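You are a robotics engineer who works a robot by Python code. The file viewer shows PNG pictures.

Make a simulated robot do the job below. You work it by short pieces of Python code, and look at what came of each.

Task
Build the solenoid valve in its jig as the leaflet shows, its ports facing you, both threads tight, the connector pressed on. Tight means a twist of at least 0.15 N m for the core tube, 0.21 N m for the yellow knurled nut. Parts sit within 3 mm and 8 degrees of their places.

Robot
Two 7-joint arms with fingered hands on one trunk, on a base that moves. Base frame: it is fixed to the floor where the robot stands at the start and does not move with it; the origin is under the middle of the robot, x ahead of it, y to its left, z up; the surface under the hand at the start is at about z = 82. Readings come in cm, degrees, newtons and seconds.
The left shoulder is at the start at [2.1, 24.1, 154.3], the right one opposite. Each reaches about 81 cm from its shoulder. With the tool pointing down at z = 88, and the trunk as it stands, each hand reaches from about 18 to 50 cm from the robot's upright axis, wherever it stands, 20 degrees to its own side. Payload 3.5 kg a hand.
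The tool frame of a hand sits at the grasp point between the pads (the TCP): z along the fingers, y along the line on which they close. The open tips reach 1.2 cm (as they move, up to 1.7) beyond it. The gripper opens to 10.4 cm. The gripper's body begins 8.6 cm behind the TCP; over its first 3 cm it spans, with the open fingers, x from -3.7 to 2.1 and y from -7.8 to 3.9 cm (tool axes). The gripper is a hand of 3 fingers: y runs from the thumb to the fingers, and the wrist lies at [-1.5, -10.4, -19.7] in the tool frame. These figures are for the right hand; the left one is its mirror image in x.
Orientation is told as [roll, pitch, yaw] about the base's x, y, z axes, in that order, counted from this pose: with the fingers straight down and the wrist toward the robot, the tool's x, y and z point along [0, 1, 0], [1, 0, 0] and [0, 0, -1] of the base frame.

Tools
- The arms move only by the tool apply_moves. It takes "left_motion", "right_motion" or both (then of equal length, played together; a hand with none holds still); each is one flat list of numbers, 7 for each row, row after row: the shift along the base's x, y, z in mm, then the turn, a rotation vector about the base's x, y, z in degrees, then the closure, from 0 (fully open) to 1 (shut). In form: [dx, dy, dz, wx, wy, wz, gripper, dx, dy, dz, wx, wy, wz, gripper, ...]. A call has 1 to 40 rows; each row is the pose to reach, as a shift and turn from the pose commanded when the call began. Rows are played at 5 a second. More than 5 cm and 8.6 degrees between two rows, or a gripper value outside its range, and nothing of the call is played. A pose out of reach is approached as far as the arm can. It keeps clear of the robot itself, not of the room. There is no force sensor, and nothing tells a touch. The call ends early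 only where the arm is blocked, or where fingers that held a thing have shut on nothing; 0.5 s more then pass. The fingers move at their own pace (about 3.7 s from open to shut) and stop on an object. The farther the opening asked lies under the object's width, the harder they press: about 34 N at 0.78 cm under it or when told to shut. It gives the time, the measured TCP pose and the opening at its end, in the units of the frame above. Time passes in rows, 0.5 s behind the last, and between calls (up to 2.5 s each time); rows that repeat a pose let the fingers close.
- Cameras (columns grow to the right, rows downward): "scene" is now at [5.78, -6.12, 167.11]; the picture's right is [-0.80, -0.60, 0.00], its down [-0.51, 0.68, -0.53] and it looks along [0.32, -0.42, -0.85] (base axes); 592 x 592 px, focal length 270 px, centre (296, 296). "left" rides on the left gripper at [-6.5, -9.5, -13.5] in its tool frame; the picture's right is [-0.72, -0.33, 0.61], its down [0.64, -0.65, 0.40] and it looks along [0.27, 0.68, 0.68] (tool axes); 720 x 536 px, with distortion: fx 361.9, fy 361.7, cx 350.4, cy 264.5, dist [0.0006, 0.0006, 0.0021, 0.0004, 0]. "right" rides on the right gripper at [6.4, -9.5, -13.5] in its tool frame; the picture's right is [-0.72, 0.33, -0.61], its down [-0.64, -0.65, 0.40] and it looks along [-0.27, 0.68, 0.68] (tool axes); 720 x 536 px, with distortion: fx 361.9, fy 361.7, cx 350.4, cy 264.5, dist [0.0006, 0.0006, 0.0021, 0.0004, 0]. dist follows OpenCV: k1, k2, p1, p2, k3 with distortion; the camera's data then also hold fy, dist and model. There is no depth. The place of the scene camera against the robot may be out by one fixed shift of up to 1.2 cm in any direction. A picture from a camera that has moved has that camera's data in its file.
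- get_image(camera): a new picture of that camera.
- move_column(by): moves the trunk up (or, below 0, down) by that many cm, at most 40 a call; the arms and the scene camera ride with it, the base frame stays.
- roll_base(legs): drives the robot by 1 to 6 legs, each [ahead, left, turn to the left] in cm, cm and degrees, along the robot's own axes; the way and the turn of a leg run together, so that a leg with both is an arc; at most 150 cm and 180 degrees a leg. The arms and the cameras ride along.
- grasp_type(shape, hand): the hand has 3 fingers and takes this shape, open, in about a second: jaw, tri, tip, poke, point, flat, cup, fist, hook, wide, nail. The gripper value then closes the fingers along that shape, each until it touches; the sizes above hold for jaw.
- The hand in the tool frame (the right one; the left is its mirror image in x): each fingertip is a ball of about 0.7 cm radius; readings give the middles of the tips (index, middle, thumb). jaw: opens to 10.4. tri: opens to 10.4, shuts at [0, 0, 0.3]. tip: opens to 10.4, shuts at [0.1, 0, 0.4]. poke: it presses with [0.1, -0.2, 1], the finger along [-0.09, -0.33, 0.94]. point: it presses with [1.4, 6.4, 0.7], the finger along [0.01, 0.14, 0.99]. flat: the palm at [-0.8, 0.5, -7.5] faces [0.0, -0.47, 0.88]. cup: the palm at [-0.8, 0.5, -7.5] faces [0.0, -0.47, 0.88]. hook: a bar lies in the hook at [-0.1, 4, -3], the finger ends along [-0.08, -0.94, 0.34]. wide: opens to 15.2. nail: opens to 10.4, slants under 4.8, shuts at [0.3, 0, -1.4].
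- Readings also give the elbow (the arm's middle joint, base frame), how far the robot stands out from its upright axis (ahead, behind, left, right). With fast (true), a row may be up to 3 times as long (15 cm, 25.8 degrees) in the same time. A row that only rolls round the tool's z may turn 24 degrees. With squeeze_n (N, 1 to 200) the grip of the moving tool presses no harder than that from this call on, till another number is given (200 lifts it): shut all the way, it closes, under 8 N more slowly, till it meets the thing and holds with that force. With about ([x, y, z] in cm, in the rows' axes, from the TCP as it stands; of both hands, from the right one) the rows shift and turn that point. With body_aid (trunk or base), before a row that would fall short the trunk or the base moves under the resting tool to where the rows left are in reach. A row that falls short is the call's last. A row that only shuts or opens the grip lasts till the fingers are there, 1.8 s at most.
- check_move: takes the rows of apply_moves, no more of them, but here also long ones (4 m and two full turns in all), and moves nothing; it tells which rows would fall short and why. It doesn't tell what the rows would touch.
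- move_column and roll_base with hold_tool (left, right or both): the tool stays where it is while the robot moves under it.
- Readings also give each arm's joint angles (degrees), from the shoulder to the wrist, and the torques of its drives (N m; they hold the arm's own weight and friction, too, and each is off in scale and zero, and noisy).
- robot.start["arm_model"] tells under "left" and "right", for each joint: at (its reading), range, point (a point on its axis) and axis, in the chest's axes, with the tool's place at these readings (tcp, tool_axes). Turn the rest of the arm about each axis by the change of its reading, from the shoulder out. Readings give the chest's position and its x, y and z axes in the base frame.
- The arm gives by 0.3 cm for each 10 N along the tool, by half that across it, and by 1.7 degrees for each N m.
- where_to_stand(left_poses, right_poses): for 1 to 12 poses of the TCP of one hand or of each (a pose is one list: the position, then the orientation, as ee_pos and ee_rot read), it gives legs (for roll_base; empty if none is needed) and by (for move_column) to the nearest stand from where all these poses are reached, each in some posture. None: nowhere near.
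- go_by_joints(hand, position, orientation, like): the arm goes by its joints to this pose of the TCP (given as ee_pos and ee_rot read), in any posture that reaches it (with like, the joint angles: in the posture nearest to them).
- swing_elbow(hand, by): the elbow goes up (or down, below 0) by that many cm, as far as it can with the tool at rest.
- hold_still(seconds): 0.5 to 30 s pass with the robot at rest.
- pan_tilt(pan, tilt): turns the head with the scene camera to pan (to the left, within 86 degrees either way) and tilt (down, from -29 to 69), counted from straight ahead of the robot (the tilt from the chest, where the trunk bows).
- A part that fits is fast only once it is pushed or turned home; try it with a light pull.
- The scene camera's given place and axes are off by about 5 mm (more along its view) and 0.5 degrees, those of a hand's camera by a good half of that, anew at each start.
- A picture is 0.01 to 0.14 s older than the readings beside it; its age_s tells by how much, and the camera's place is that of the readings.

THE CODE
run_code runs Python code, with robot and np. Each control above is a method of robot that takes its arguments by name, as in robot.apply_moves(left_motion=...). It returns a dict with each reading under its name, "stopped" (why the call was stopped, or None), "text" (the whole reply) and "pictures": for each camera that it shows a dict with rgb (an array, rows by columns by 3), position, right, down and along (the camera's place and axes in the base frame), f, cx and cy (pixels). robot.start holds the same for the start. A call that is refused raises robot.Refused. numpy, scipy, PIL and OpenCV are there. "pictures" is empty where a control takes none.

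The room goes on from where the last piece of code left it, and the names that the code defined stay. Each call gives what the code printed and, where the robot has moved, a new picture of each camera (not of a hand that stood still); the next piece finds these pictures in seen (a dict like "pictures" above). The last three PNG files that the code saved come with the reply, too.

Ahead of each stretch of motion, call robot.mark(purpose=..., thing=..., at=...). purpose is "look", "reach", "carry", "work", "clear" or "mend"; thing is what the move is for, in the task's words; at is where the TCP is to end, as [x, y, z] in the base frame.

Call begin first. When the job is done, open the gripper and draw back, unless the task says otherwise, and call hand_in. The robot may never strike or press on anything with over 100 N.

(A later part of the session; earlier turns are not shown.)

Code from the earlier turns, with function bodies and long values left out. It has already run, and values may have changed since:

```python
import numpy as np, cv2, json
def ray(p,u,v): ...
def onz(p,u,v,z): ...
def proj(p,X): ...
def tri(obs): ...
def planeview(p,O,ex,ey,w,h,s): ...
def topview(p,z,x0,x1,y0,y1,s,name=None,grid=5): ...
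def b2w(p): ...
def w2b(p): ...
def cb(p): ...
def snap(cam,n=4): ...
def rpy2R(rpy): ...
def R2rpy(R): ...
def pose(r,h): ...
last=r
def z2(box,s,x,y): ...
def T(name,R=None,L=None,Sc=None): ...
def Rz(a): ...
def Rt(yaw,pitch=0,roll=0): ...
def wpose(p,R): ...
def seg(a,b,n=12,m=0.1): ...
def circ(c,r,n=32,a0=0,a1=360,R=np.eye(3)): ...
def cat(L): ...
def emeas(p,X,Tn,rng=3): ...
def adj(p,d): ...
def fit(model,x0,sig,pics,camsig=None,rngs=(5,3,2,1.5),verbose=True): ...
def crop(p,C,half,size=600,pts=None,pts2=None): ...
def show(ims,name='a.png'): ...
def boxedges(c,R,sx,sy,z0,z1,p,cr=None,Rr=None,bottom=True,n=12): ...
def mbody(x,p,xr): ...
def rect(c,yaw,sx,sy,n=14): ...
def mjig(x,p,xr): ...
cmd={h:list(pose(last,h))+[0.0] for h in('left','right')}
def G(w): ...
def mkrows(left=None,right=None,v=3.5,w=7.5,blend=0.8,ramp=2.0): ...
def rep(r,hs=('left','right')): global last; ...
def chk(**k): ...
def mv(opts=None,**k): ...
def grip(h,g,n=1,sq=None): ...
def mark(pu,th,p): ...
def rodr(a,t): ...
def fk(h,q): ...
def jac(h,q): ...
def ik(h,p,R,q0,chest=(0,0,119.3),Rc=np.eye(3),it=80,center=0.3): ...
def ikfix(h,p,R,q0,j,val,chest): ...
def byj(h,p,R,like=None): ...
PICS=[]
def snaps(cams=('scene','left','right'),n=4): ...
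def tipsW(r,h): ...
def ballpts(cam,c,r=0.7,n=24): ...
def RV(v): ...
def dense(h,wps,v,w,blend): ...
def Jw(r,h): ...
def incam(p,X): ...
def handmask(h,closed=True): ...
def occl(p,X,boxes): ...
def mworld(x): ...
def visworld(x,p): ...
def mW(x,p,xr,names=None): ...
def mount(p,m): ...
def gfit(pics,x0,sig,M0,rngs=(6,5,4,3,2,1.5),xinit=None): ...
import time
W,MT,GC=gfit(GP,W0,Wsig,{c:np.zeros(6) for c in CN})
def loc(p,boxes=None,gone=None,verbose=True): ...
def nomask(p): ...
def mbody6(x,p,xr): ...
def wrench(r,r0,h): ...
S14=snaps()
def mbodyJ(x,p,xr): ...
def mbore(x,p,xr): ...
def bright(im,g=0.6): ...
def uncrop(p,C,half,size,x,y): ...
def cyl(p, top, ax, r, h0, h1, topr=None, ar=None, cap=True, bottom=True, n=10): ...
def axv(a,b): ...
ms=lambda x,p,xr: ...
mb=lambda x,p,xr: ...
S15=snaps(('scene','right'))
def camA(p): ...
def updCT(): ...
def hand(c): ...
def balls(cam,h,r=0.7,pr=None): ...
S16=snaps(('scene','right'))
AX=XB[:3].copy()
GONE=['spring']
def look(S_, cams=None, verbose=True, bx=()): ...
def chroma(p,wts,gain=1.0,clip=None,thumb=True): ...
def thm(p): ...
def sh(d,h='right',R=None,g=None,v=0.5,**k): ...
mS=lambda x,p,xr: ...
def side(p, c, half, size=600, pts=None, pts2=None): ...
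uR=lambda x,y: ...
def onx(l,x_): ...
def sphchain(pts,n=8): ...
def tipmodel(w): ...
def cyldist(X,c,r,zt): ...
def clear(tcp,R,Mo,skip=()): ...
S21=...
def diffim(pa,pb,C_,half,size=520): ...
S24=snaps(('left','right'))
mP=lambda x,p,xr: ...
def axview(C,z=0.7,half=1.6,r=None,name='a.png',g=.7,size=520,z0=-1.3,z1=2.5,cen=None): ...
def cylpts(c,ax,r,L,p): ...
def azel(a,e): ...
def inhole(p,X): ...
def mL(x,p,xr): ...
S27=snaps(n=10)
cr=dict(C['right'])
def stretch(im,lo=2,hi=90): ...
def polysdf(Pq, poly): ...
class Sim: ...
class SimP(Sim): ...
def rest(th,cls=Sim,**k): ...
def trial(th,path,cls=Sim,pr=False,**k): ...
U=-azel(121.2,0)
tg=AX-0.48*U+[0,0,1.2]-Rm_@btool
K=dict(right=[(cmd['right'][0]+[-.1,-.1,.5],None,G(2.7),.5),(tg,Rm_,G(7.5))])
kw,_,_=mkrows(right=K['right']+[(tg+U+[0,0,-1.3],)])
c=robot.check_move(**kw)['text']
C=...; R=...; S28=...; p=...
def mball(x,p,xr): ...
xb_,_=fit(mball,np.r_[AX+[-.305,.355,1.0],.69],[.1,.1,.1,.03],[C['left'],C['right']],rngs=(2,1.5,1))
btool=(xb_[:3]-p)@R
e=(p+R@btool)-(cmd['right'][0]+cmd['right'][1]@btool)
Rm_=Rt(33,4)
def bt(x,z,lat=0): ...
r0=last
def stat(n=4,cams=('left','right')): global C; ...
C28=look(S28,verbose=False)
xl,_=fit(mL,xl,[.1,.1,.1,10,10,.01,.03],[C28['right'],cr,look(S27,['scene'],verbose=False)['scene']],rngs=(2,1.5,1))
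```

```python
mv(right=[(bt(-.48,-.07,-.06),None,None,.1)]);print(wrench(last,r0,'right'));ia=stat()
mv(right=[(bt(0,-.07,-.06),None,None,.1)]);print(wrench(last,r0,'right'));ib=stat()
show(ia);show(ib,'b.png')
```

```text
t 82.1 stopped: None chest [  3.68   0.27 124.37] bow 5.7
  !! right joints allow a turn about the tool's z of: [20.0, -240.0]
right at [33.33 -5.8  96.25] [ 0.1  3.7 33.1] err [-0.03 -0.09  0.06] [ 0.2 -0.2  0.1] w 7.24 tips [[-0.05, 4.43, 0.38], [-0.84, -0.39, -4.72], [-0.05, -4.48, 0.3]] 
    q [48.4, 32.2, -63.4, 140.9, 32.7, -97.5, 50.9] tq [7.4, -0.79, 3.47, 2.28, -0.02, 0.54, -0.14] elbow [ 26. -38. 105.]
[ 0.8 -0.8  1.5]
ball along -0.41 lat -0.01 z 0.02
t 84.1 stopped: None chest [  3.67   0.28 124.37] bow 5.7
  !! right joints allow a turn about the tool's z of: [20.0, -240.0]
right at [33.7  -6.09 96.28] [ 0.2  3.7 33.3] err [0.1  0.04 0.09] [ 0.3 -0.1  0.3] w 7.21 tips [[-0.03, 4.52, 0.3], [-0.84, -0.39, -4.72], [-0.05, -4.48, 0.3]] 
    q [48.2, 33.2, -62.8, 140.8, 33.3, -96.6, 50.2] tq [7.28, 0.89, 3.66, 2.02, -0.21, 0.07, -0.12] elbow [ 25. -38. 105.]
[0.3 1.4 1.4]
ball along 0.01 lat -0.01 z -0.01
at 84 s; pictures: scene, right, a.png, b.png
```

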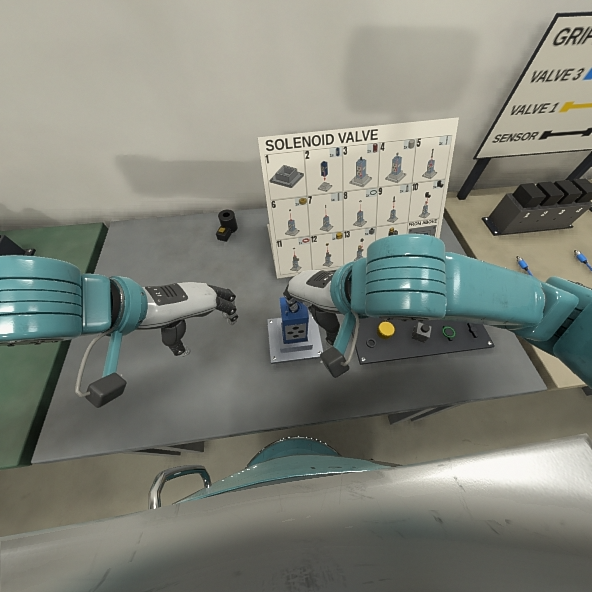

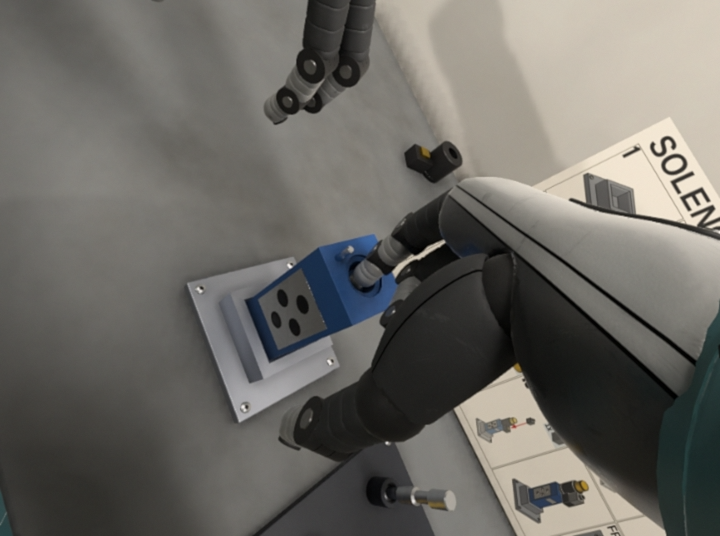

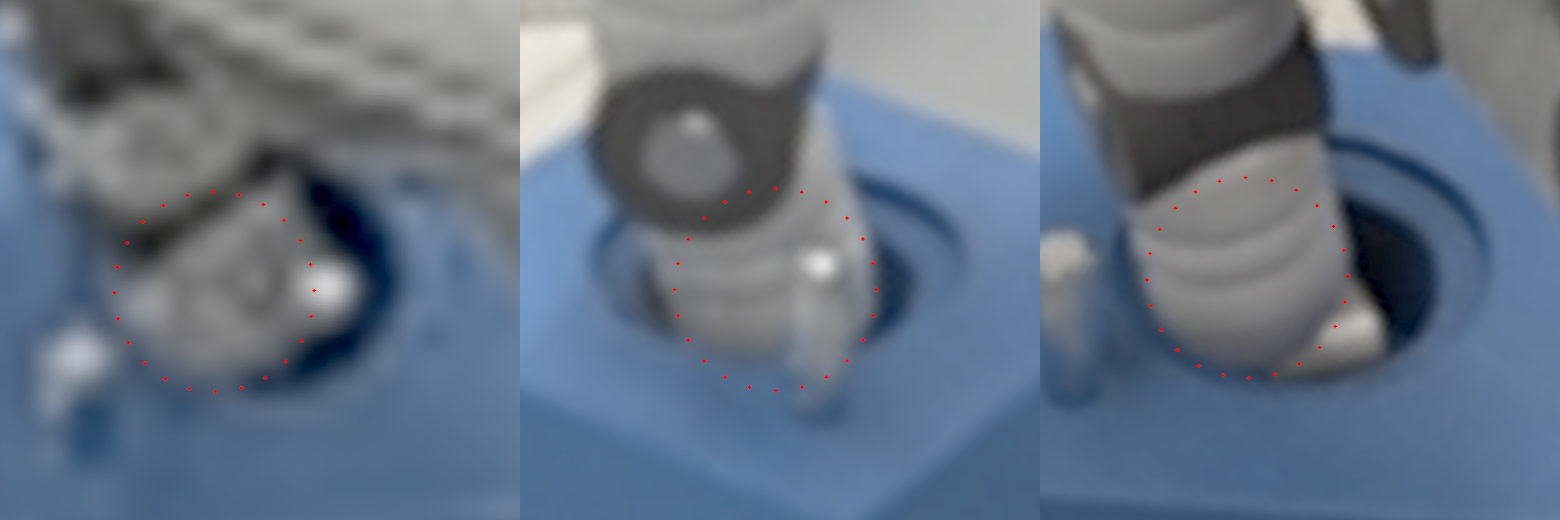

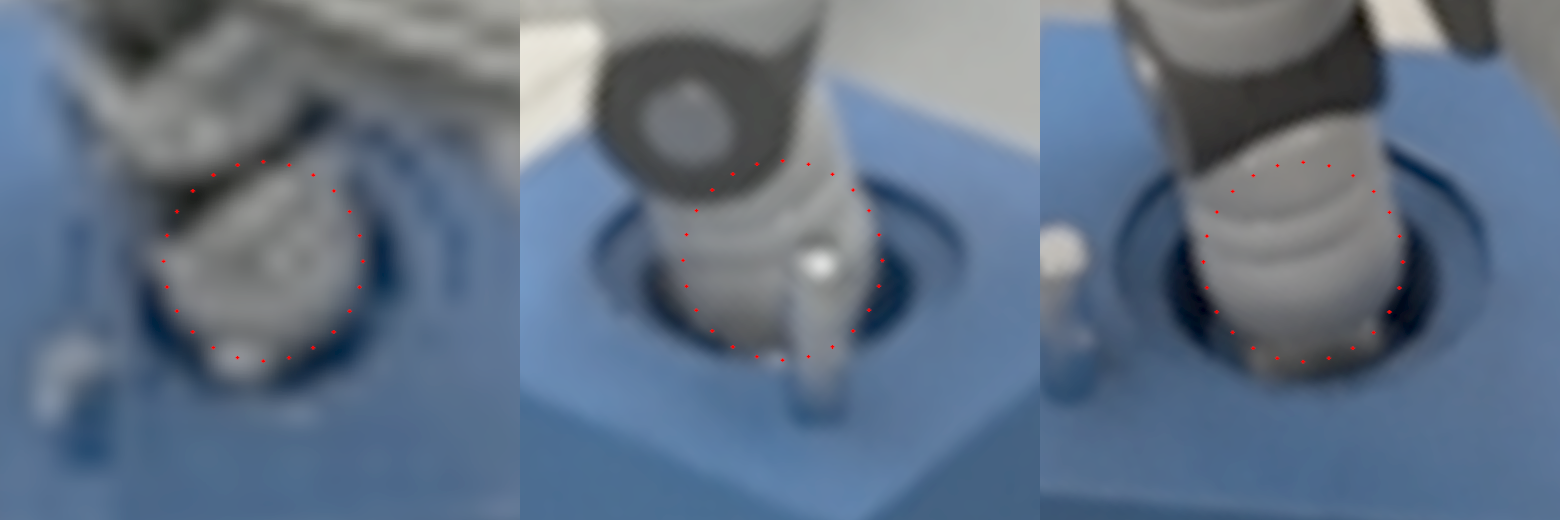

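```python
mv(right=[(bt(0.36,-.2,-.05),None,None,.1)]);print(wrench(last,r0,'right'));ia=stat()
show(ia)
show([bright(side(c_,AX+[0,0,-.5],1.4,520,mL(xl,c_,xl)[0]),.6) for c_ in (C['scene'],C['left'],C['right'])],'b.png')
```

```text
t 85.9 stopped: None chest [  3.64   0.29 124.37] bow 5.7
  !! right joints allow a turn about the tool's z of: [30.0, -240.0]
right at [33.84 -6.44 96.22] [ 0.1  3.4 33.3] err [ 0.04 -0.01  0.16] [ 0.4 -0.4  0.3] w 7.59 tips [[-0.07, 4.49, 0.42], [-0.84, -0.39, -4.72], [-0.05, -4.48, 0.3]] 
    q [48.0, 33.9, -62.6, 140.9, 33.3, -95.8, 49.8] tq [6.07, 1.9, 2.82, 1.54, 0.02, -0.41, -0.23] elbow [ 25. -39. 106.]
[0.8 2.9 4. ]
ball along 0.24 lat -0.01 z -0.02
at 86 s; pictures: scene, right, a.png, b.png
```

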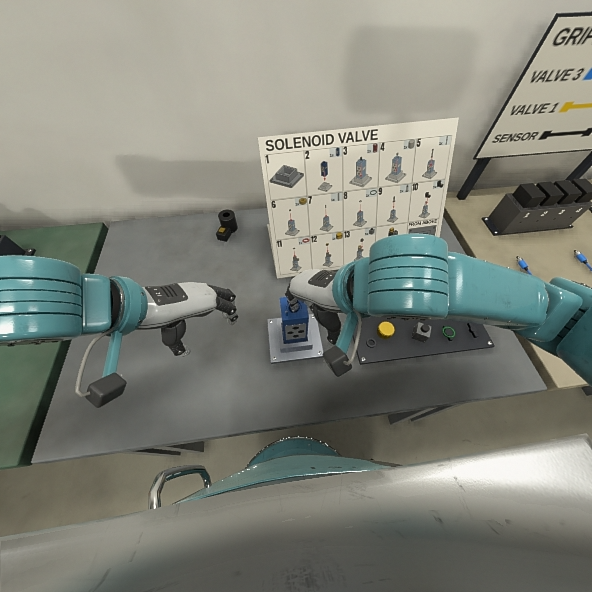

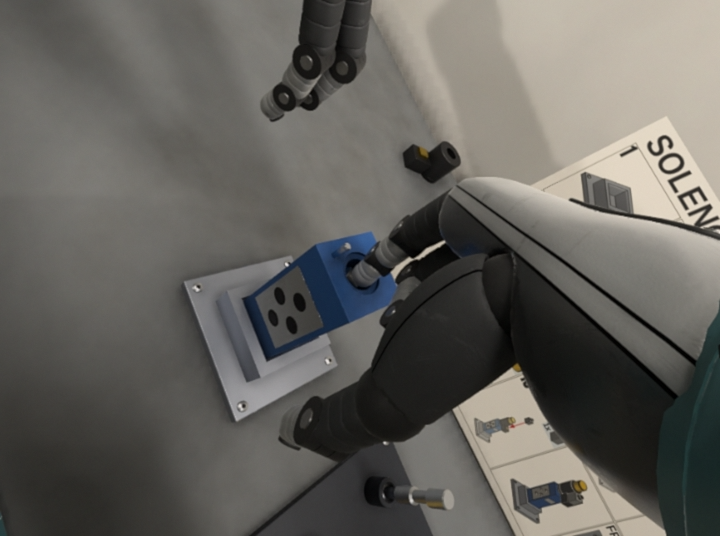

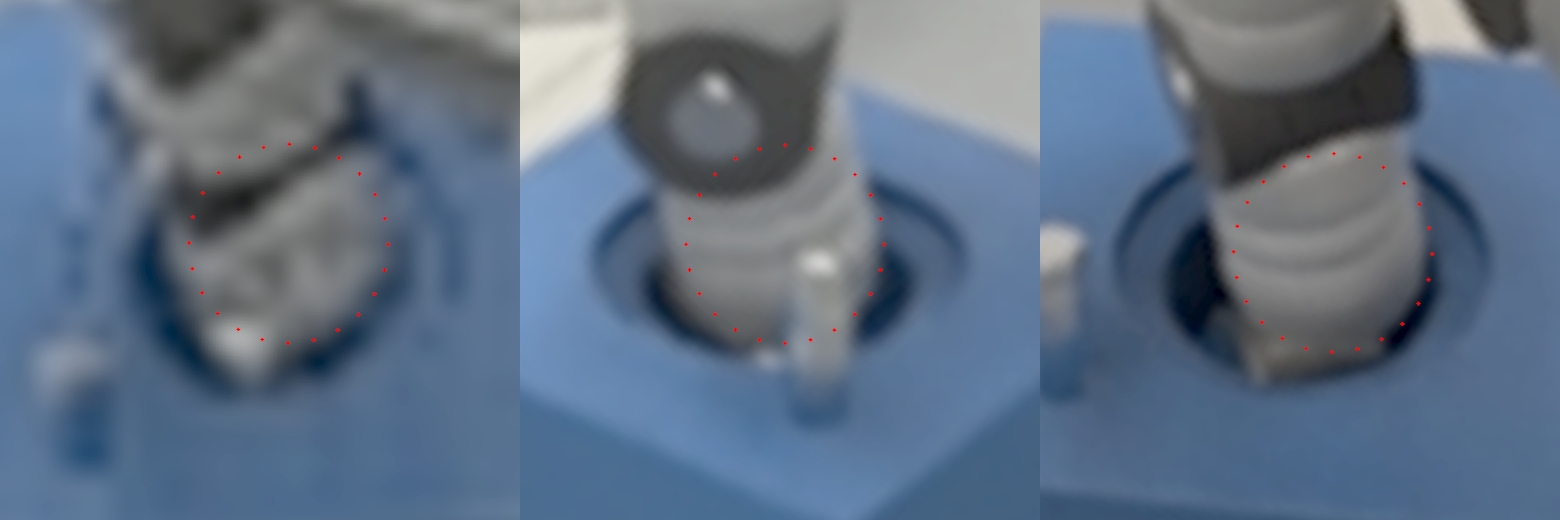

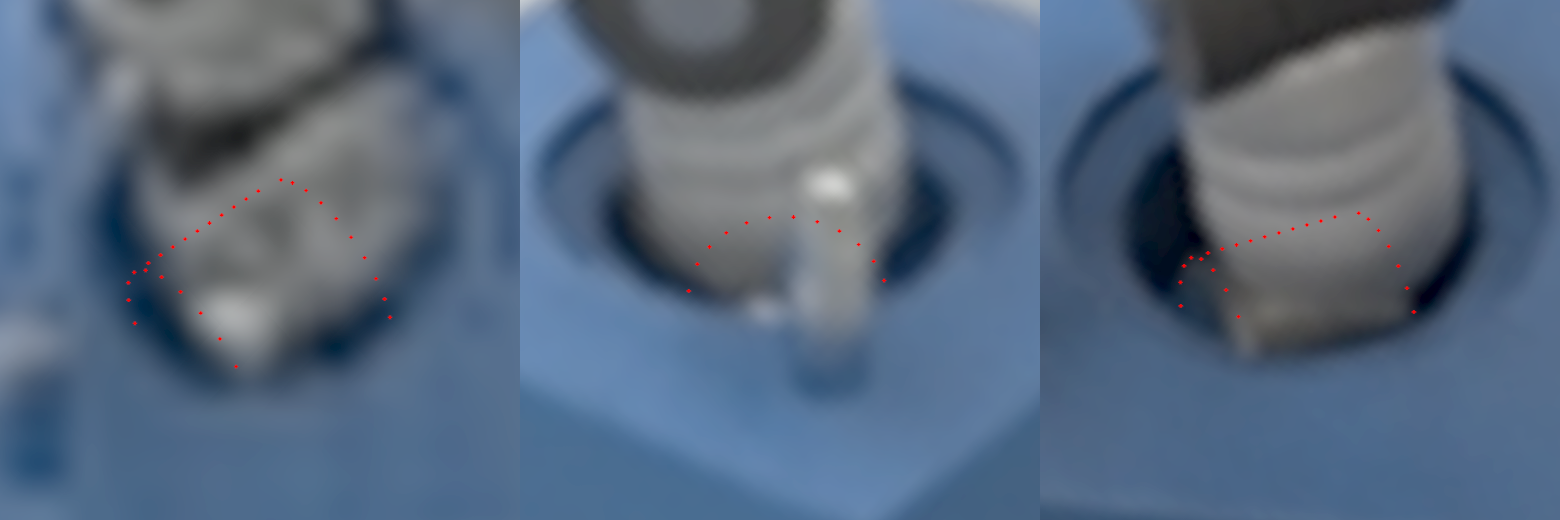

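```python
mv(right=[(bt(0.3,.5,-.05),None,None,.25),(bt(-.4,1.0,-.05),None,None,.4)],blend=.3);print(wrench(last,r0,'right'));ia=stat(8)
xl2,_=fit(mL,xl,[.1,.1,.1,10,15,.005,.01],[C['right'],C['scene']],rngs=(3,2,1.5,1))
show([bright(side(c_,AX+[0,0,-.5],1.4,520,mL(xl2,c_,xl2)[0]),.6) for c_ in (C['scene'],C['left'],C['right'])],'b.png')
for S_ in PICS[-6:]:
    print(S_['right']['r']['right_joint torques'],wrench(S_['right']['r'],last,'right'))
print(Jw(last,'right')[:3])
show(diffim(PICS[-1]['right'],PICS[-3]['right'],[370,275],30)[2:]+diffim(PICS[-1]['right'],PICS[-2]['right'],[370,275],30)[2:]+diffim(PICS[-1]['left'],PICS[-2]['left'],[360,150],40)[2:])
```

```text
t 87.6 stopped: None chest [  3.68   0.27 124.37] bow 5.7
  !! right joints allow a turn about the tool's z of: [20.0, -240.0]
right at [33.4  -5.66 97.24] [ 0.1  3.9 33.2] err [-0.01  0.12 -0.02] [ 0.1 -0.   0.2] w 7.53 tips [[-0.07, 4.49, 0.42], [-0.84, -0.39, -4.72], [-0.05, -4.48, 0.3]] 
    q [49.5, 31.6, -62.3, 141.4, 34.6, -99.1, 51.1] tq [7.74, 0.23, 4.01, 2.48, -0.4, 0.44, -0.13] elbow [ 25. -37. 106.]
[-0.1  0.4 -0.5]
ball along -0.44 lat -0.02 z 0.94
x [-0.027, -0.012, -1.069, 118.579, -1.723, 0.557, 0.95] sd [0.066, 0.019, 0.071, 2.535, 2.474, 0.005, 0.01]
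  cam 0 [-0. -0. -0. -0.  0. -0.] inl 24/25 rms 0.19
  cam 1 [ 0.  0.  0.  0. -0.  0.] inl 21/29 rms 0.49
[7.58, -0.39, 3.97, 2.4, -0.33, 0.46, -0.11] [ 0.1 -0.4  0.5]
[7.46, 0.09, 3.68, 2.51, -0.37, 0.62, -0.14] [-0.1 -0.9  0.6]
[7.4, -0.79, 3.47, 2.28, -0.02, 0.54, -0.14] [ 0.9 -1.2  2. ]
[7.28, 0.89, 3.66, 2.02, -0.21, 0.07, -0.12] [0.4 0.9 2. ]
[6.07, 1.9, 2.82, 1.54, 0.02, -0.41, -0.23] [1.  2.5 4.5]
[7.74, 0.23, 4.01, 2.48, -0.4, 0.44, -0.13] [0. 0. 0.]
[[ 0.27  0.13  0.25 -0.22 -0.21  0.01 -0.01]
 [ 0.   -0.38 -0.01  0.1   0.02  0.21  0.04]
 [ 0.28 -0.13  0.25  0.18 -0.06  0.07  0.01]]
at 88 s; pictures: scene, right, b.png, a.png
```

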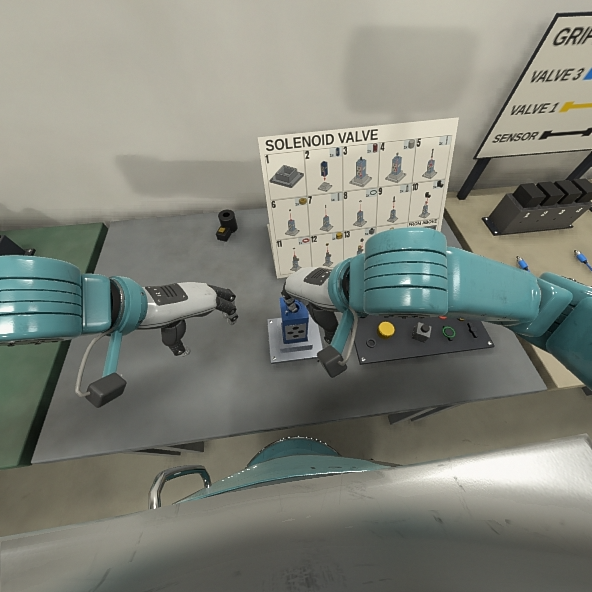

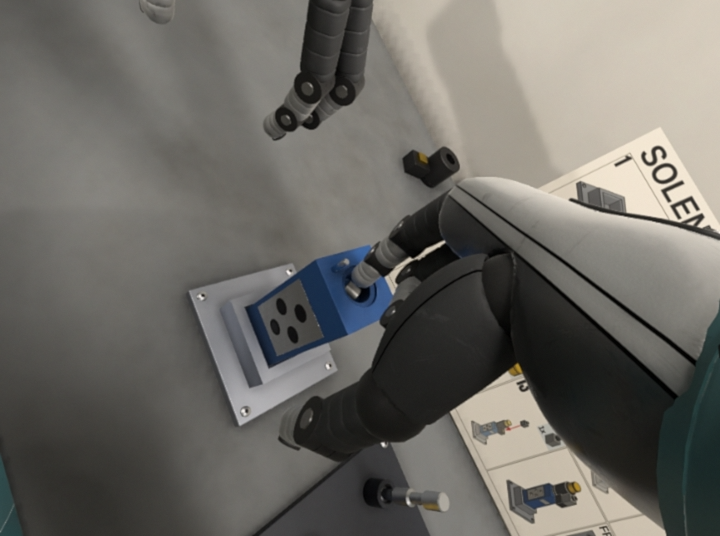

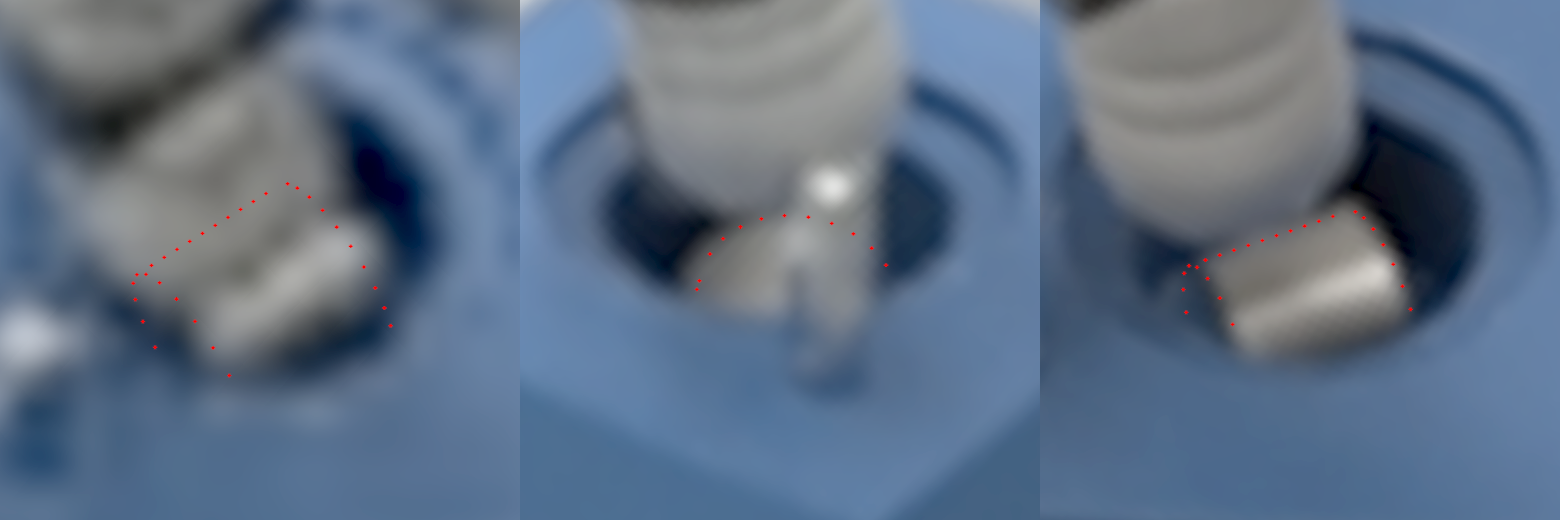

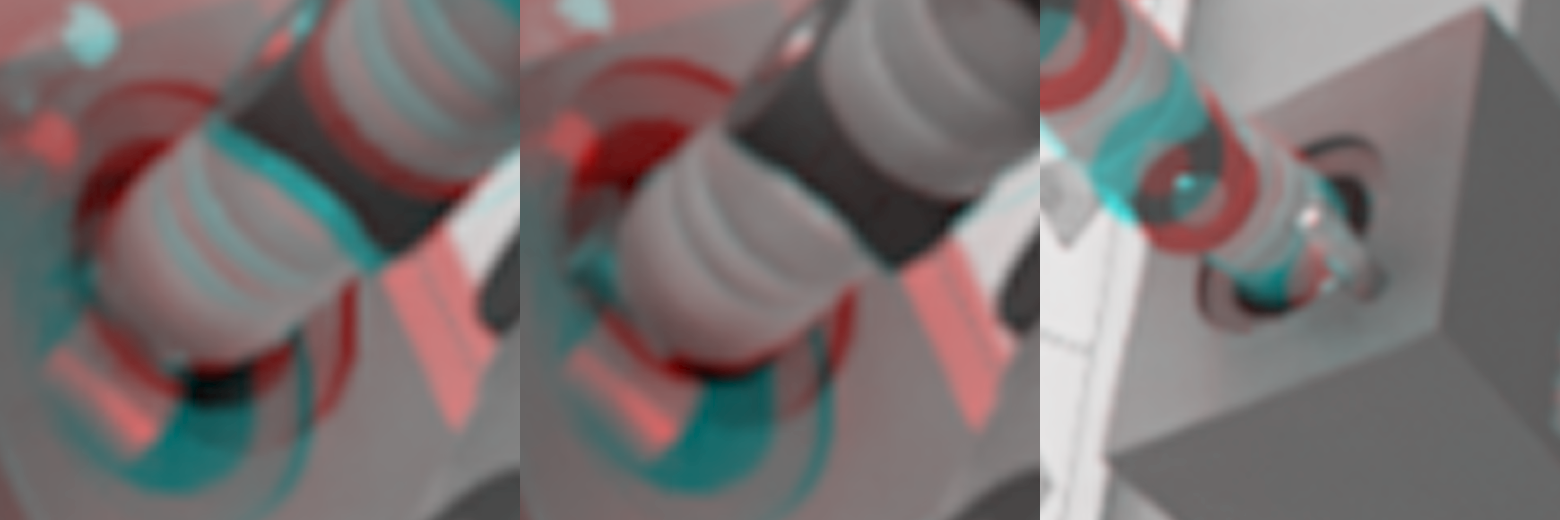

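```python
t0=time.time()
KW=dict(L=.95)
REST={th:rest(th,**KW) for th in(0,8,15,22,30,40,50,58,64)};print({k:v[:2].round(2).tolist() for k,v in REST.items()})
FR=((.15,.15),(.25,.25),(.35,.35),(.5,.5),(.8,.8))
for nm,path in (('press',[(.66,-.5),(.66,-.9)]),('drag',[(.3,-.62),(.68,-.7),(.68,-.9)]),('drag2',[(.5,-.62),(.68,-.8)]),('drag3',[(-.66,-.62),(.66,-.65)])):
    print(nm,[trial(0,path,SimP,mu=a,muf=b,**KW) for a,b in FR])
for nm,path in (('hook',[(-.66,-.7),(.2,-.7)]),('hook2',[(-.66,-.62),(.1,-.58),(.4,-.9)])):
    for a,b in FR: print(nm,a,[trial(th,path,SimP,mu=a,muf=b,**KW) for th in list(REST)[1:]])
print(time.time()-t0)
```

```text
{0: [-0.0, -1.06], 8: [-0.0, -1.07], 15: [-0.0, -1.06], 22: [-0.0, -1.07], 30: [-0.03, -1.07], 40: [-0.05, -1.12], 50: [-0.08, -1.16], 58: [-0.08, -1.18], 64: [-0.08, -1.23]}
press ['1', '1', '1', '1', '0']
drag ['6', '23', '18', '44', '0']
drag2 ['6', '10', '20', '20', '0']
drag3 ['-1', '-1', '18', '15', '9']
hook 0.15 ['60', '60', '60', '66*', 'IN', 'IN', 'IN', 'IN']
hook 0.25 ['51', '61*', '61*', '60', '59', 'IN', 'IN', 'IN']
hook 0.35 ['40', '49', '53', '59', '60', 'IN', 'IN', 'IN']
hook 0.5 ['38', '42', '48', '59', '61', '62', '59', 'IN']
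hook 0.8 ['29', '41', '48', '59', '61', '62', '60', 'IN']
hook2 0.15 ['74*', '74*', '74*', '66', 'IN', 'IN', 'IN', 'IN']
hook2 0.25 ['75*', '75*', '75*', '73*', 'IN', 'IN', 'IN', 'IN']
hook2 0.35 ['75*', '75*', '75*', '73*', '63', 'IN', 'IN', 'IN']
hook2 0.5 ['39', '45', '52', '73*', '64', '59', 'IN', 'IN']
hook2 0.8 ['33', '42', '47', '73*', '64', '62', '60', 'IN']
35.5378680229187
at 88 s; pictures: none, as the robot has not moved
```

```python
G0=list(GONE);GONE[:]=[]
c15=look(S15,['right'],verbose=False)['right'];c21=look(S21,['right'],verbose=False)['right'];c16=look(S16,['right'],verbose=False)['right'];c24=look(S24,['right'],verbose=False)['right'];c14=look(S14,['left'],verbose=False)['left'];GONE[:]=G0
def gain(p,g=2.5):q=nomask(p);q['fl']=p['rgb'].astype(np.float32)*g;return q
TV=[gain(q) for q in(c15,c21,GC[5],GC[8],c14,c16)]
def mpin(x,p,xr): return cat([cyl(p,x[:3],axv(x[3],x[4]),x[5],0,1.9,bottom=False),cyl(p,x[6:9],[0,0,1],x[9],0,x[8]-82.49)])
xpn,_=fit(mpin,[40.73,-25.22,85.9,0,0,.29,40.73,-25.22,83.65,.66],[.1,.1,.1,2,2,.05,.1,.1,.2,.1],TV,rngs=(3,2,1.5,1))
show([bright(side(q,[40.73,-25.22,84.2],2.3,390,mpin(xpn,q,xpn)[0]),.55) for q in TV[:4]])
def mspl(x,p,xr):
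    a=axv(x[3],x[4]);return cat([cyl(p,x[:3],a,x[5],0,x[10]),cyl(p,x[:3],a,x[5],x[11],x[12],cap=False),cyl(p,x[6:9],[0,0,1],x[9],0,x[8]-82.49)])
xsp,_=fit(mspl,[40.77,-19.63,90.48,0,0,.59,40.77,-19.63,84.3,1.0,1.7,3.2,4.8],[.1,.1,.1,2,2,.05,.1,.1,.2,.1,.3,.1,.3],TV[:5]+[gain(c24)],rngs=(4,3,2,1.5,1))
show([bright(side(q,[40.77,-19.63,86.5],4.6,390,mspl(xsp,q,xsp)[0]),.55) for q in TV[1:5]],'b.png')
for yaw in(0,15,30,45): print(yaw,clear([*xpn[:2],85.35],Rt(yaw),tipmodel(2.0),skip=('pin',)))
```

```text
x [40.725, -25.243, 85.901, -0.331, 0.127, 0.294, 40.734, -25.239, 83.678, 0.712] sd [0.009, 0.009, 0.01, 0.585, 0.471, 0.004, 0.007, 0.008, 0.012, 0.005]
  cam 0 [-0. -0. -0. -0.  0.  0.] inl 73/92 rms 0.34
  cam 1 [ 0.  0. -0.  0. -0.  0.] inl 68/92 rms 0.31
  cam 2 [-0. -0. -0. -0.  0. -0.] inl 80/92 rms 0.37
  cam 3 [-0. -0.  0. -0.  0. -0.] inl 49/92 rms 0.33
  cam 4 [ 0.  0. -0.  0. -0.  0.] inl 74/92 rms 0.29
  cam 5 [-0.  0. -0. -0.  0.  0.] inl 63/92 rms 0.34
x [40.735, -19.641, 90.497, -0.022, -0.156, 0.596, 40.748, -19.64, 84.5, 1.019, 1.515, 3.2, 4.733] sd [0.006, 0.007, 0.01, 0.144, 0.132, 0.003, 0.005, 0.006, 0.014, 0.004, 0.014, 0.1, 0.019]
  cam 0 [-0. -0. -0. -0.  0.  0.] inl 62/136 rms 0.27
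  cam 1 [ 0.  0.  0.  0. -0.  0.] inl 104/136 rms 0.35
  cam 2 [-0.  0. -0. -0.  0.  0.] inl 119/136 rms 0.33
  cam 3 [-0. -0.  0. -0.  0. -0.] inl 109/136 rms 0.31
  cam 4 [-0.  0. -0.  0.  0. -0.] inl 110/136 rms 0.30
  cam 5 [-0. -0. -0. -0.  0. -0.] inl 114/136 rms 0.32
0 {'nut': 1.43, 'spool': 4.23, 'spoolH': 4.14, 'pinH': 0.88, 'core': 3.07, 'coreF': 3.72, 'conn': 3.53}
15 {'nut': 1.76, 'spool': 3.41, 'spoolH': 3.72, 'pinH': 0.88, 'core': 3.19, 'coreF': 3.29, 'conn': 3.05}
30 {'nut': 2.2, 'spool': 2.57, 'spoolH': 3.21, 'pinH': 0.89, 'core': 2.71, 'coreF': 2.85, 'conn': 2.79}
45 {'nut': 2.64, 'spool': 1.77, 'spoolH': 2.65, 'pinH': 0.89, 'core': 1.78, 'coreF': 2.4, 'conn': 2.78}
at 88 s; pictures: a.png, b.png
```

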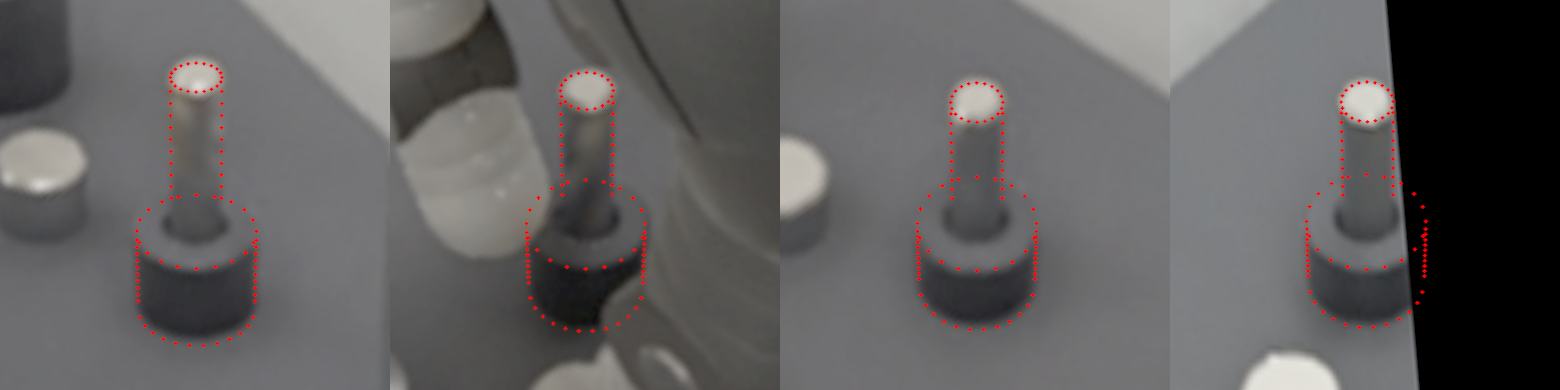

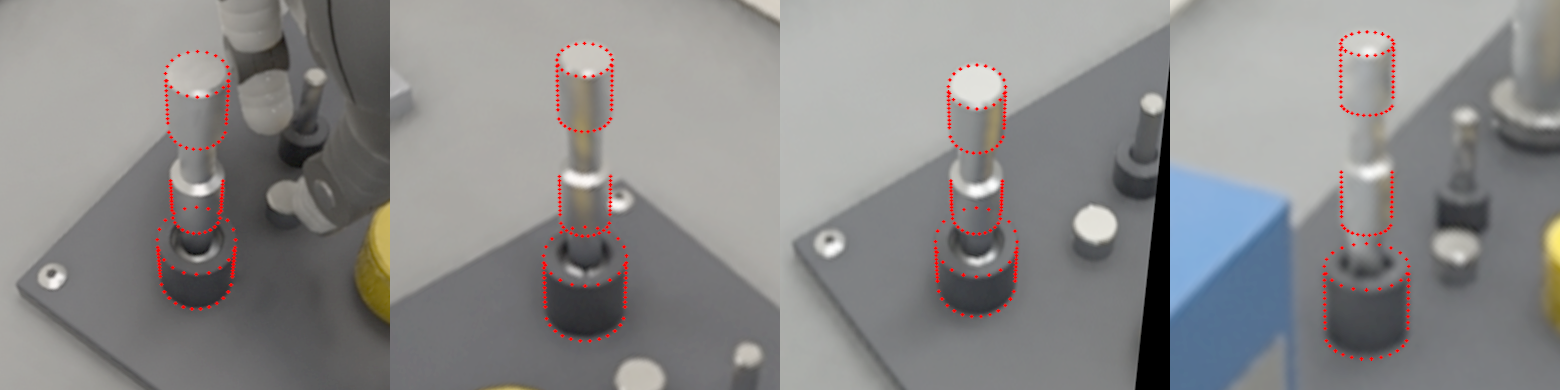

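```python
pn=xpn[:3].copy();p0=cmd['right'][0]
K=dict(right=[(p0+[0.3,-0.5,2.2],None,G(6.5),1.5),([pn[0],pn[1],93.5],Rt(30),G(2.2)),([pn[0],pn[1],85.35],None,None,2)]);chk(**K)
mark('mend','pin, as a probe for the grey plug',[pn[0],pn[1],85.35]);mv(**K)
def pickview(top,r,L,half=2.2,cams=('scene','left','right')):
    global C,p,R
    S_=snaps();C=look(S_,verbose=False);p,R=hand(C['right']);print('hand',p,R2rpy(R),'top in tool',(top-p)@R)
    show([bright(side(C[k],p+R@[0,0,.45],half,520,cyl(C[k],top,[0,0,1],r,0,L)[0],balls(C[k],'right',pr=(p,R))),.6) for k in cams])
pickview(pn,.3,2.2)
```

```text
16 rows: every row is in reach
right fingertips at the last pose, as now bent (base frame): [[22.9, -59.2, 85.0], [18.1, -60.6, 90.1], [13.9, -60.1, 85.1]]
t 91.2 stopped: None chest [  3.79   0.15 124.19] bow 5.7
  !! right joints allow a turn about the tool's z of: [110.0, -200.0]
right at [ 40.53 -25.42  85.39] [ 0.4  0.1 30. ] err [-0.19 -0.17  0.04] [ 0.3  0.3 -0. ] w 2.49 tips [[-0.01, 1.83, 0.36], [-0.84, -0.39, -4.72], [-0.01, -1.88, 0.32]] 
    q [27.0, 67.3, -51.0, 121.2, 41.2, -44.6, 26.8] tq [5.77, 5.65, 4.9, 2.5, -0.18, 0.68, -0.06] elbow [ 13. -51. 112.]
hand [ 40.54 -25.33  85.3 ] [ 0.2   0.05 29.98] top in tool [-0.02  0.21 -0.61]
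at 91 s; pictures: scene, right, a.png
```

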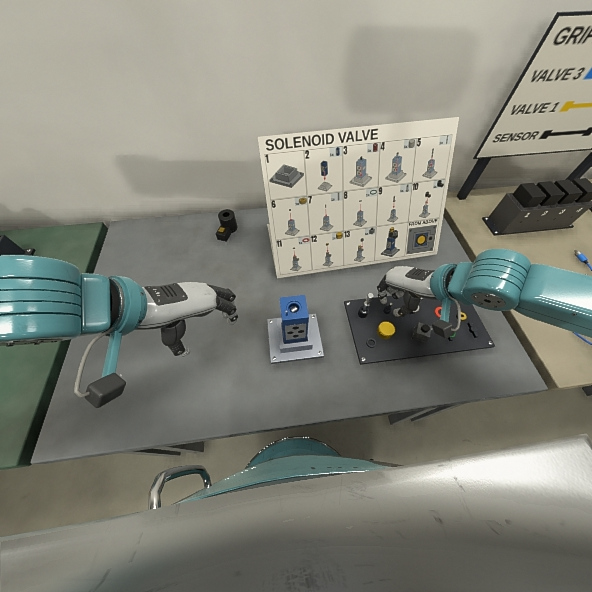

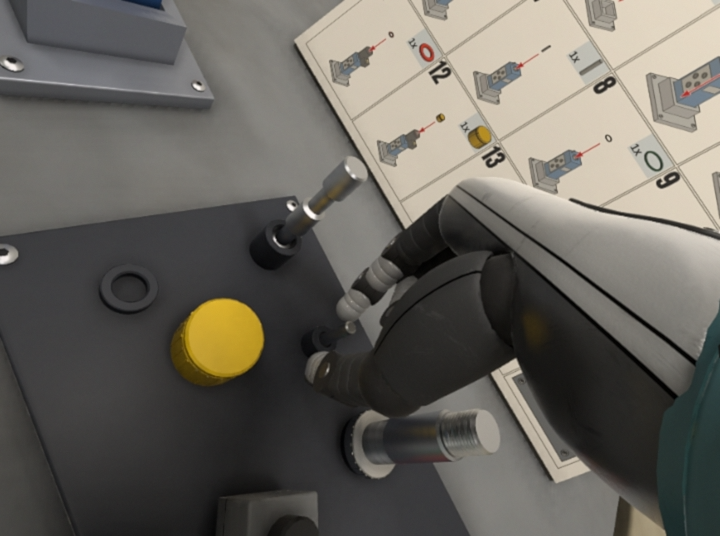

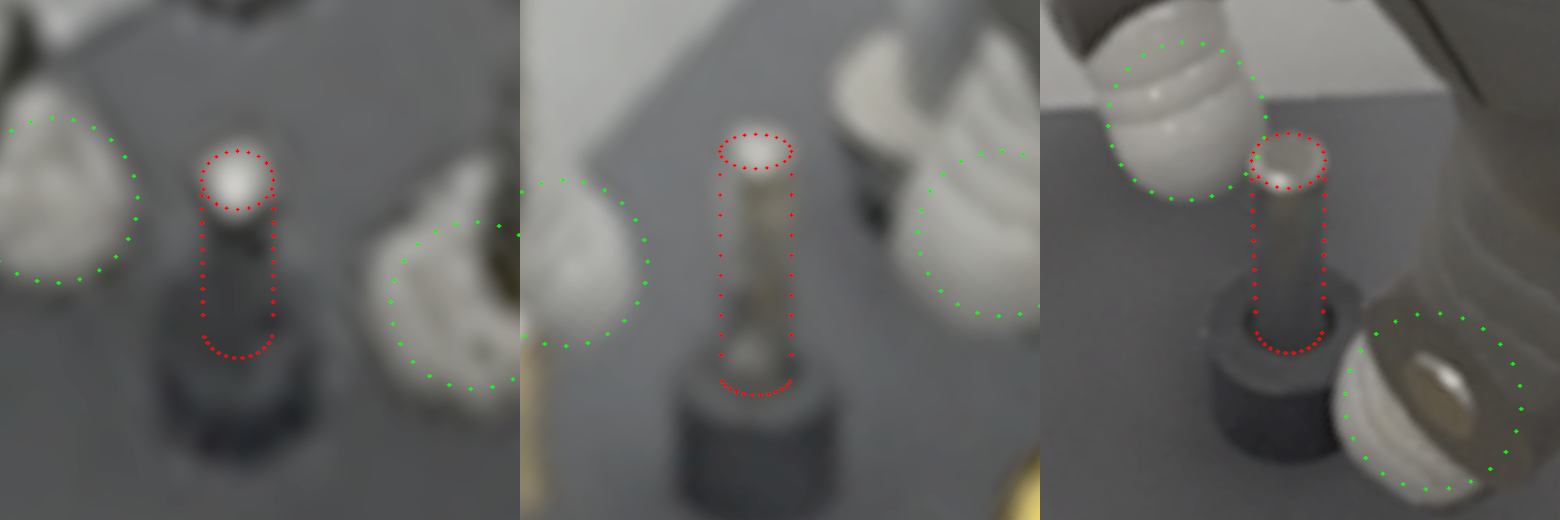

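```python
sh(Rt(30)@[-0.02,0.11,0])
grip('right',1.0,2,sq=10)
PINHOME=[np.copy(x) for x in cmd['right']];r0=last
S_=snaps();C=look(S_,verbose=False);PINHAND=hand(C['right']);print(PINHAND[0],(pn-PINHAND[0])@PINHAND[1])
sh([0,0,2.2],v=0.7);print(wrench(last,r0,'right'))
GONE.append('pin')
pickview(pn+[0,0,2.2],.3,3.35,2.8)
```

```text
t 91.9 stopped: None chest [  3.8    0.16 124.19] bow 5.7
  !! right joints allow a turn about the tool's z of: [110.0, -200.0]
right at [ 40.73 -25.27  85.34] [ 0.4  0.1 30. ] err [-0.1  -0.06 -0.01] [ 0.3  0.3 -0. ] w 2.5 tips [[-0.01, 1.83, 0.36], [-0.84, -0.39, -4.72], [-0.01, -1.88, 0.32]] 
    q [27.2, 67.0, -51.0, 121.0, 41.2, -44.9, 26.6] tq [6.19, 6.35, 4.88, 2.52, -0.07, 0.7, -0.18] elbow [ 13. -51. 112.]
t 94.1 stopped: None chest [  3.8    0.16 124.19] bow 5.7
  !! right joints allow a turn about the tool's z of: [110.0, -200.0]
right at [ 40.73 -25.27  85.32] [ 0.4  0.1 30. ] err [-0.1  -0.06 -0.03] [ 0.3  0.3 -0. ] w 0.41 tips [[0.19, 0.61, 0.34], [-0.87, -0.33, -5.35], [-0.07, -0.88, 0.25]] 
    q [27.1, 67.0, -51.0, 121.0, 41.2, -44.8, 26.6] tq [6.19, 6.21, 4.94, 2.46, -0.08, 0.54, -0.12] elbow [ 13. -51. 112.]
[ 40.67 -25.25  85.27] [-0.02  0.05 -0.63]
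t 95.6 stopped: None chest [  3.8    0.16 124.19] bow 5.7
  !! right joints allow a turn about the tool's z of: [80.0, -200.0]
right at [ 40.82 -25.18  87.65] [ 0.4  0.1 30. ] err [-0.01  0.02  0.1 ] [ 0.3  0.3 -0. ] w 0.41 tips [[0.19, 0.61, 0.34], [-0.96, -0.22, -5.86], [-0.07, -0.88, 0.25]] 
    q [29.0, 68.7, -49.8, 123.8, 44.1, -47.3, 26.8] tq [6.8, 6.66, 5.29, 2.65, -0.04, 0.59, -0.1] elbow [ 13. -51. 113.]
[ 0.7  0.4 -1.8]
hand [ 40.74 -25.24  87.54] [ 0.24  0.1  29.96] top in tool [ 0.01 -0.01 -0.56]
at 96 s; pictures: scene, right, a.png
```

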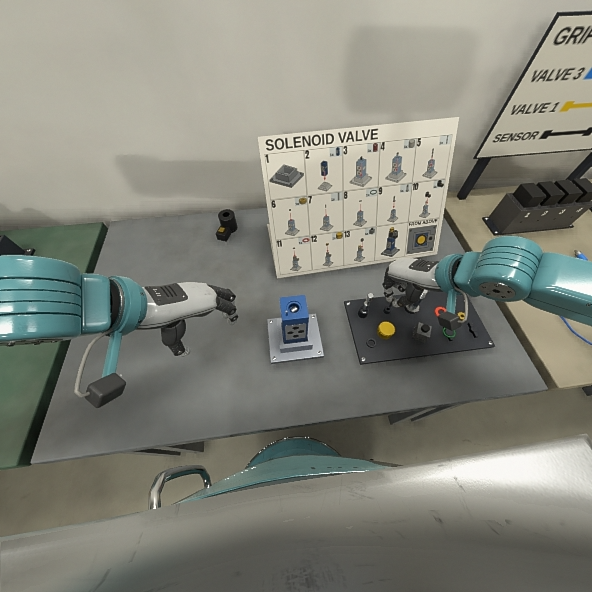

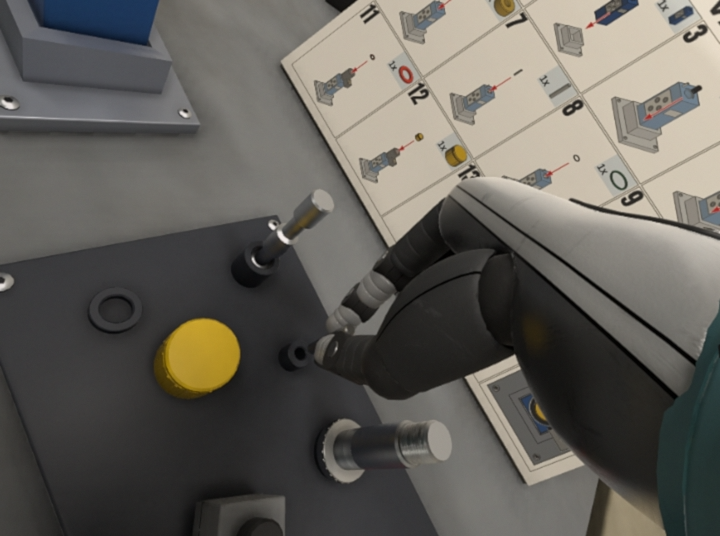

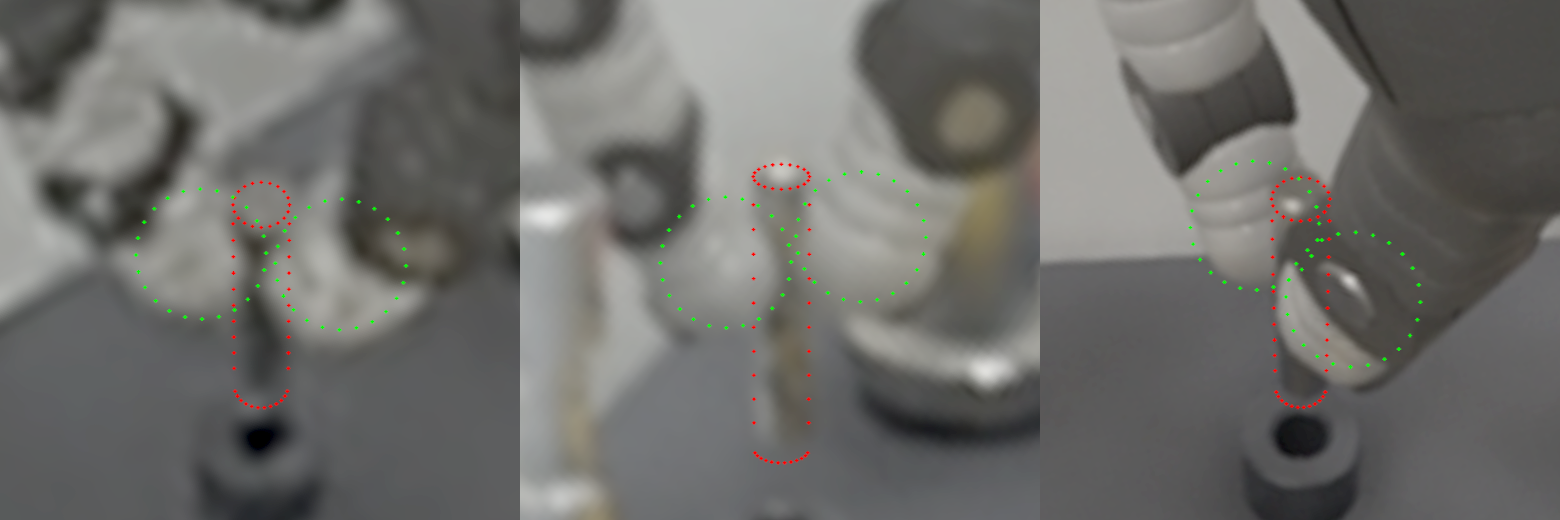

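```python
V=azel(120,0);Lt=np.cross([0,0,1],V)
p0=cmd['right'][0];tg=AX+0.25*V+[0.12,-0.05,2.95]
K=dict(right=[([p0[0],p0[1],95.5],None,None,2.5),([38.5,-13,100.5],Rt(36)),([tg[0],tg[1]-.8,100.4],Rt(40)),(tg,Rt(40),None,1.2)],v=3,w=7);chk(**K)
mark('mend','grey plug',tg);mv(**K)
mN=lambda x,p,xr:cat([cyl(p,x[:3]+x[5]*axv(x[3],x[4]),axv(x[3],x[4]),.295,x[5]-1.2,x[5],cap=False),circ(x[:3]+x[5]*axv(x[3],x[4]),.28,12)])
S_=snaps(n=6);C=look(S_,verbose=False);p,R=hand(C['right']);print('hand',p,R2rpy(R))
x0=np.r_[p+R@[0,0,2.6],0,0,3.2]
xn,_=fit(mN,x0,[.15,.15,.15,3,3,.1],[C['left'],C['scene'],thm(C['right'])],rngs=(2,1.5,1));print('bottom-AX',xn[:3]-AX,'tool',(xn[:3]-p)@R)
show([bright(side(C[k],AX+[0,0,1.2],2.4,520,mN(xn,C[k],xn)[0]),.6) for k in C])
show([bright(side(C[k],AX+[0,0,.3],1.6,520),.6) for k in C],'b.png')
```

```text
15 rows: every row is in reach
right fingertips at the last pose, as now bent (base frame): [[24.5, -38.2, 97.9], [24.0, -39.4, 104.1], [23.1, -38.7, 98.1]]
t 99.0 stopped: None chest [  3.72   0.19 124.28] bow 5.7
  !! right joints allow a turn about the tool's z of: [100.0, -220.0]
right at [37.25 -3.54 98.4 ] [ 0.1 -0.2 39.9] err [-0.06  0.05  0.08] [ 0.2 -0.1 -0.1] w 0.34 tips [[0.04, 0.66, 0.35], [-0.91, -0.17, -5.95], [0.08, -0.9, 0.24]] 
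    q [53.4, 31.0, -61.4, 134.3, 38.2, -89.4, 42.6] tq [8.71, 0.06, 4.75, 2.3, -0.38, 0.64, -0.14] elbow [ 27. -37. 107.]
hand [37.14 -3.57 98.23] [-0.01 -0.11 39.87]
x [37.008, -3.616, 95.706, -2.445, 1.587, 3.253] sd [0.02, 0.014, 0.031, 0.501, 0.797, 0.044]
  cam 0 [ 0.  0.  0. -0. -0.  0.] inl 27/44 rms 0.35
  cam 1 [-0.  0. -0.  0.  0.  0.] inl 33/44 rms 0.36
  cam 2 [-0. -0. -0. -0.  0. -0.] inl 25/44 rms 0.24
bottom-AX [-0.31  0.14  0.34] tool [ 0.05 -0.13  2.53]
at 99 s; pictures: scene, right, a.png, b.png
```

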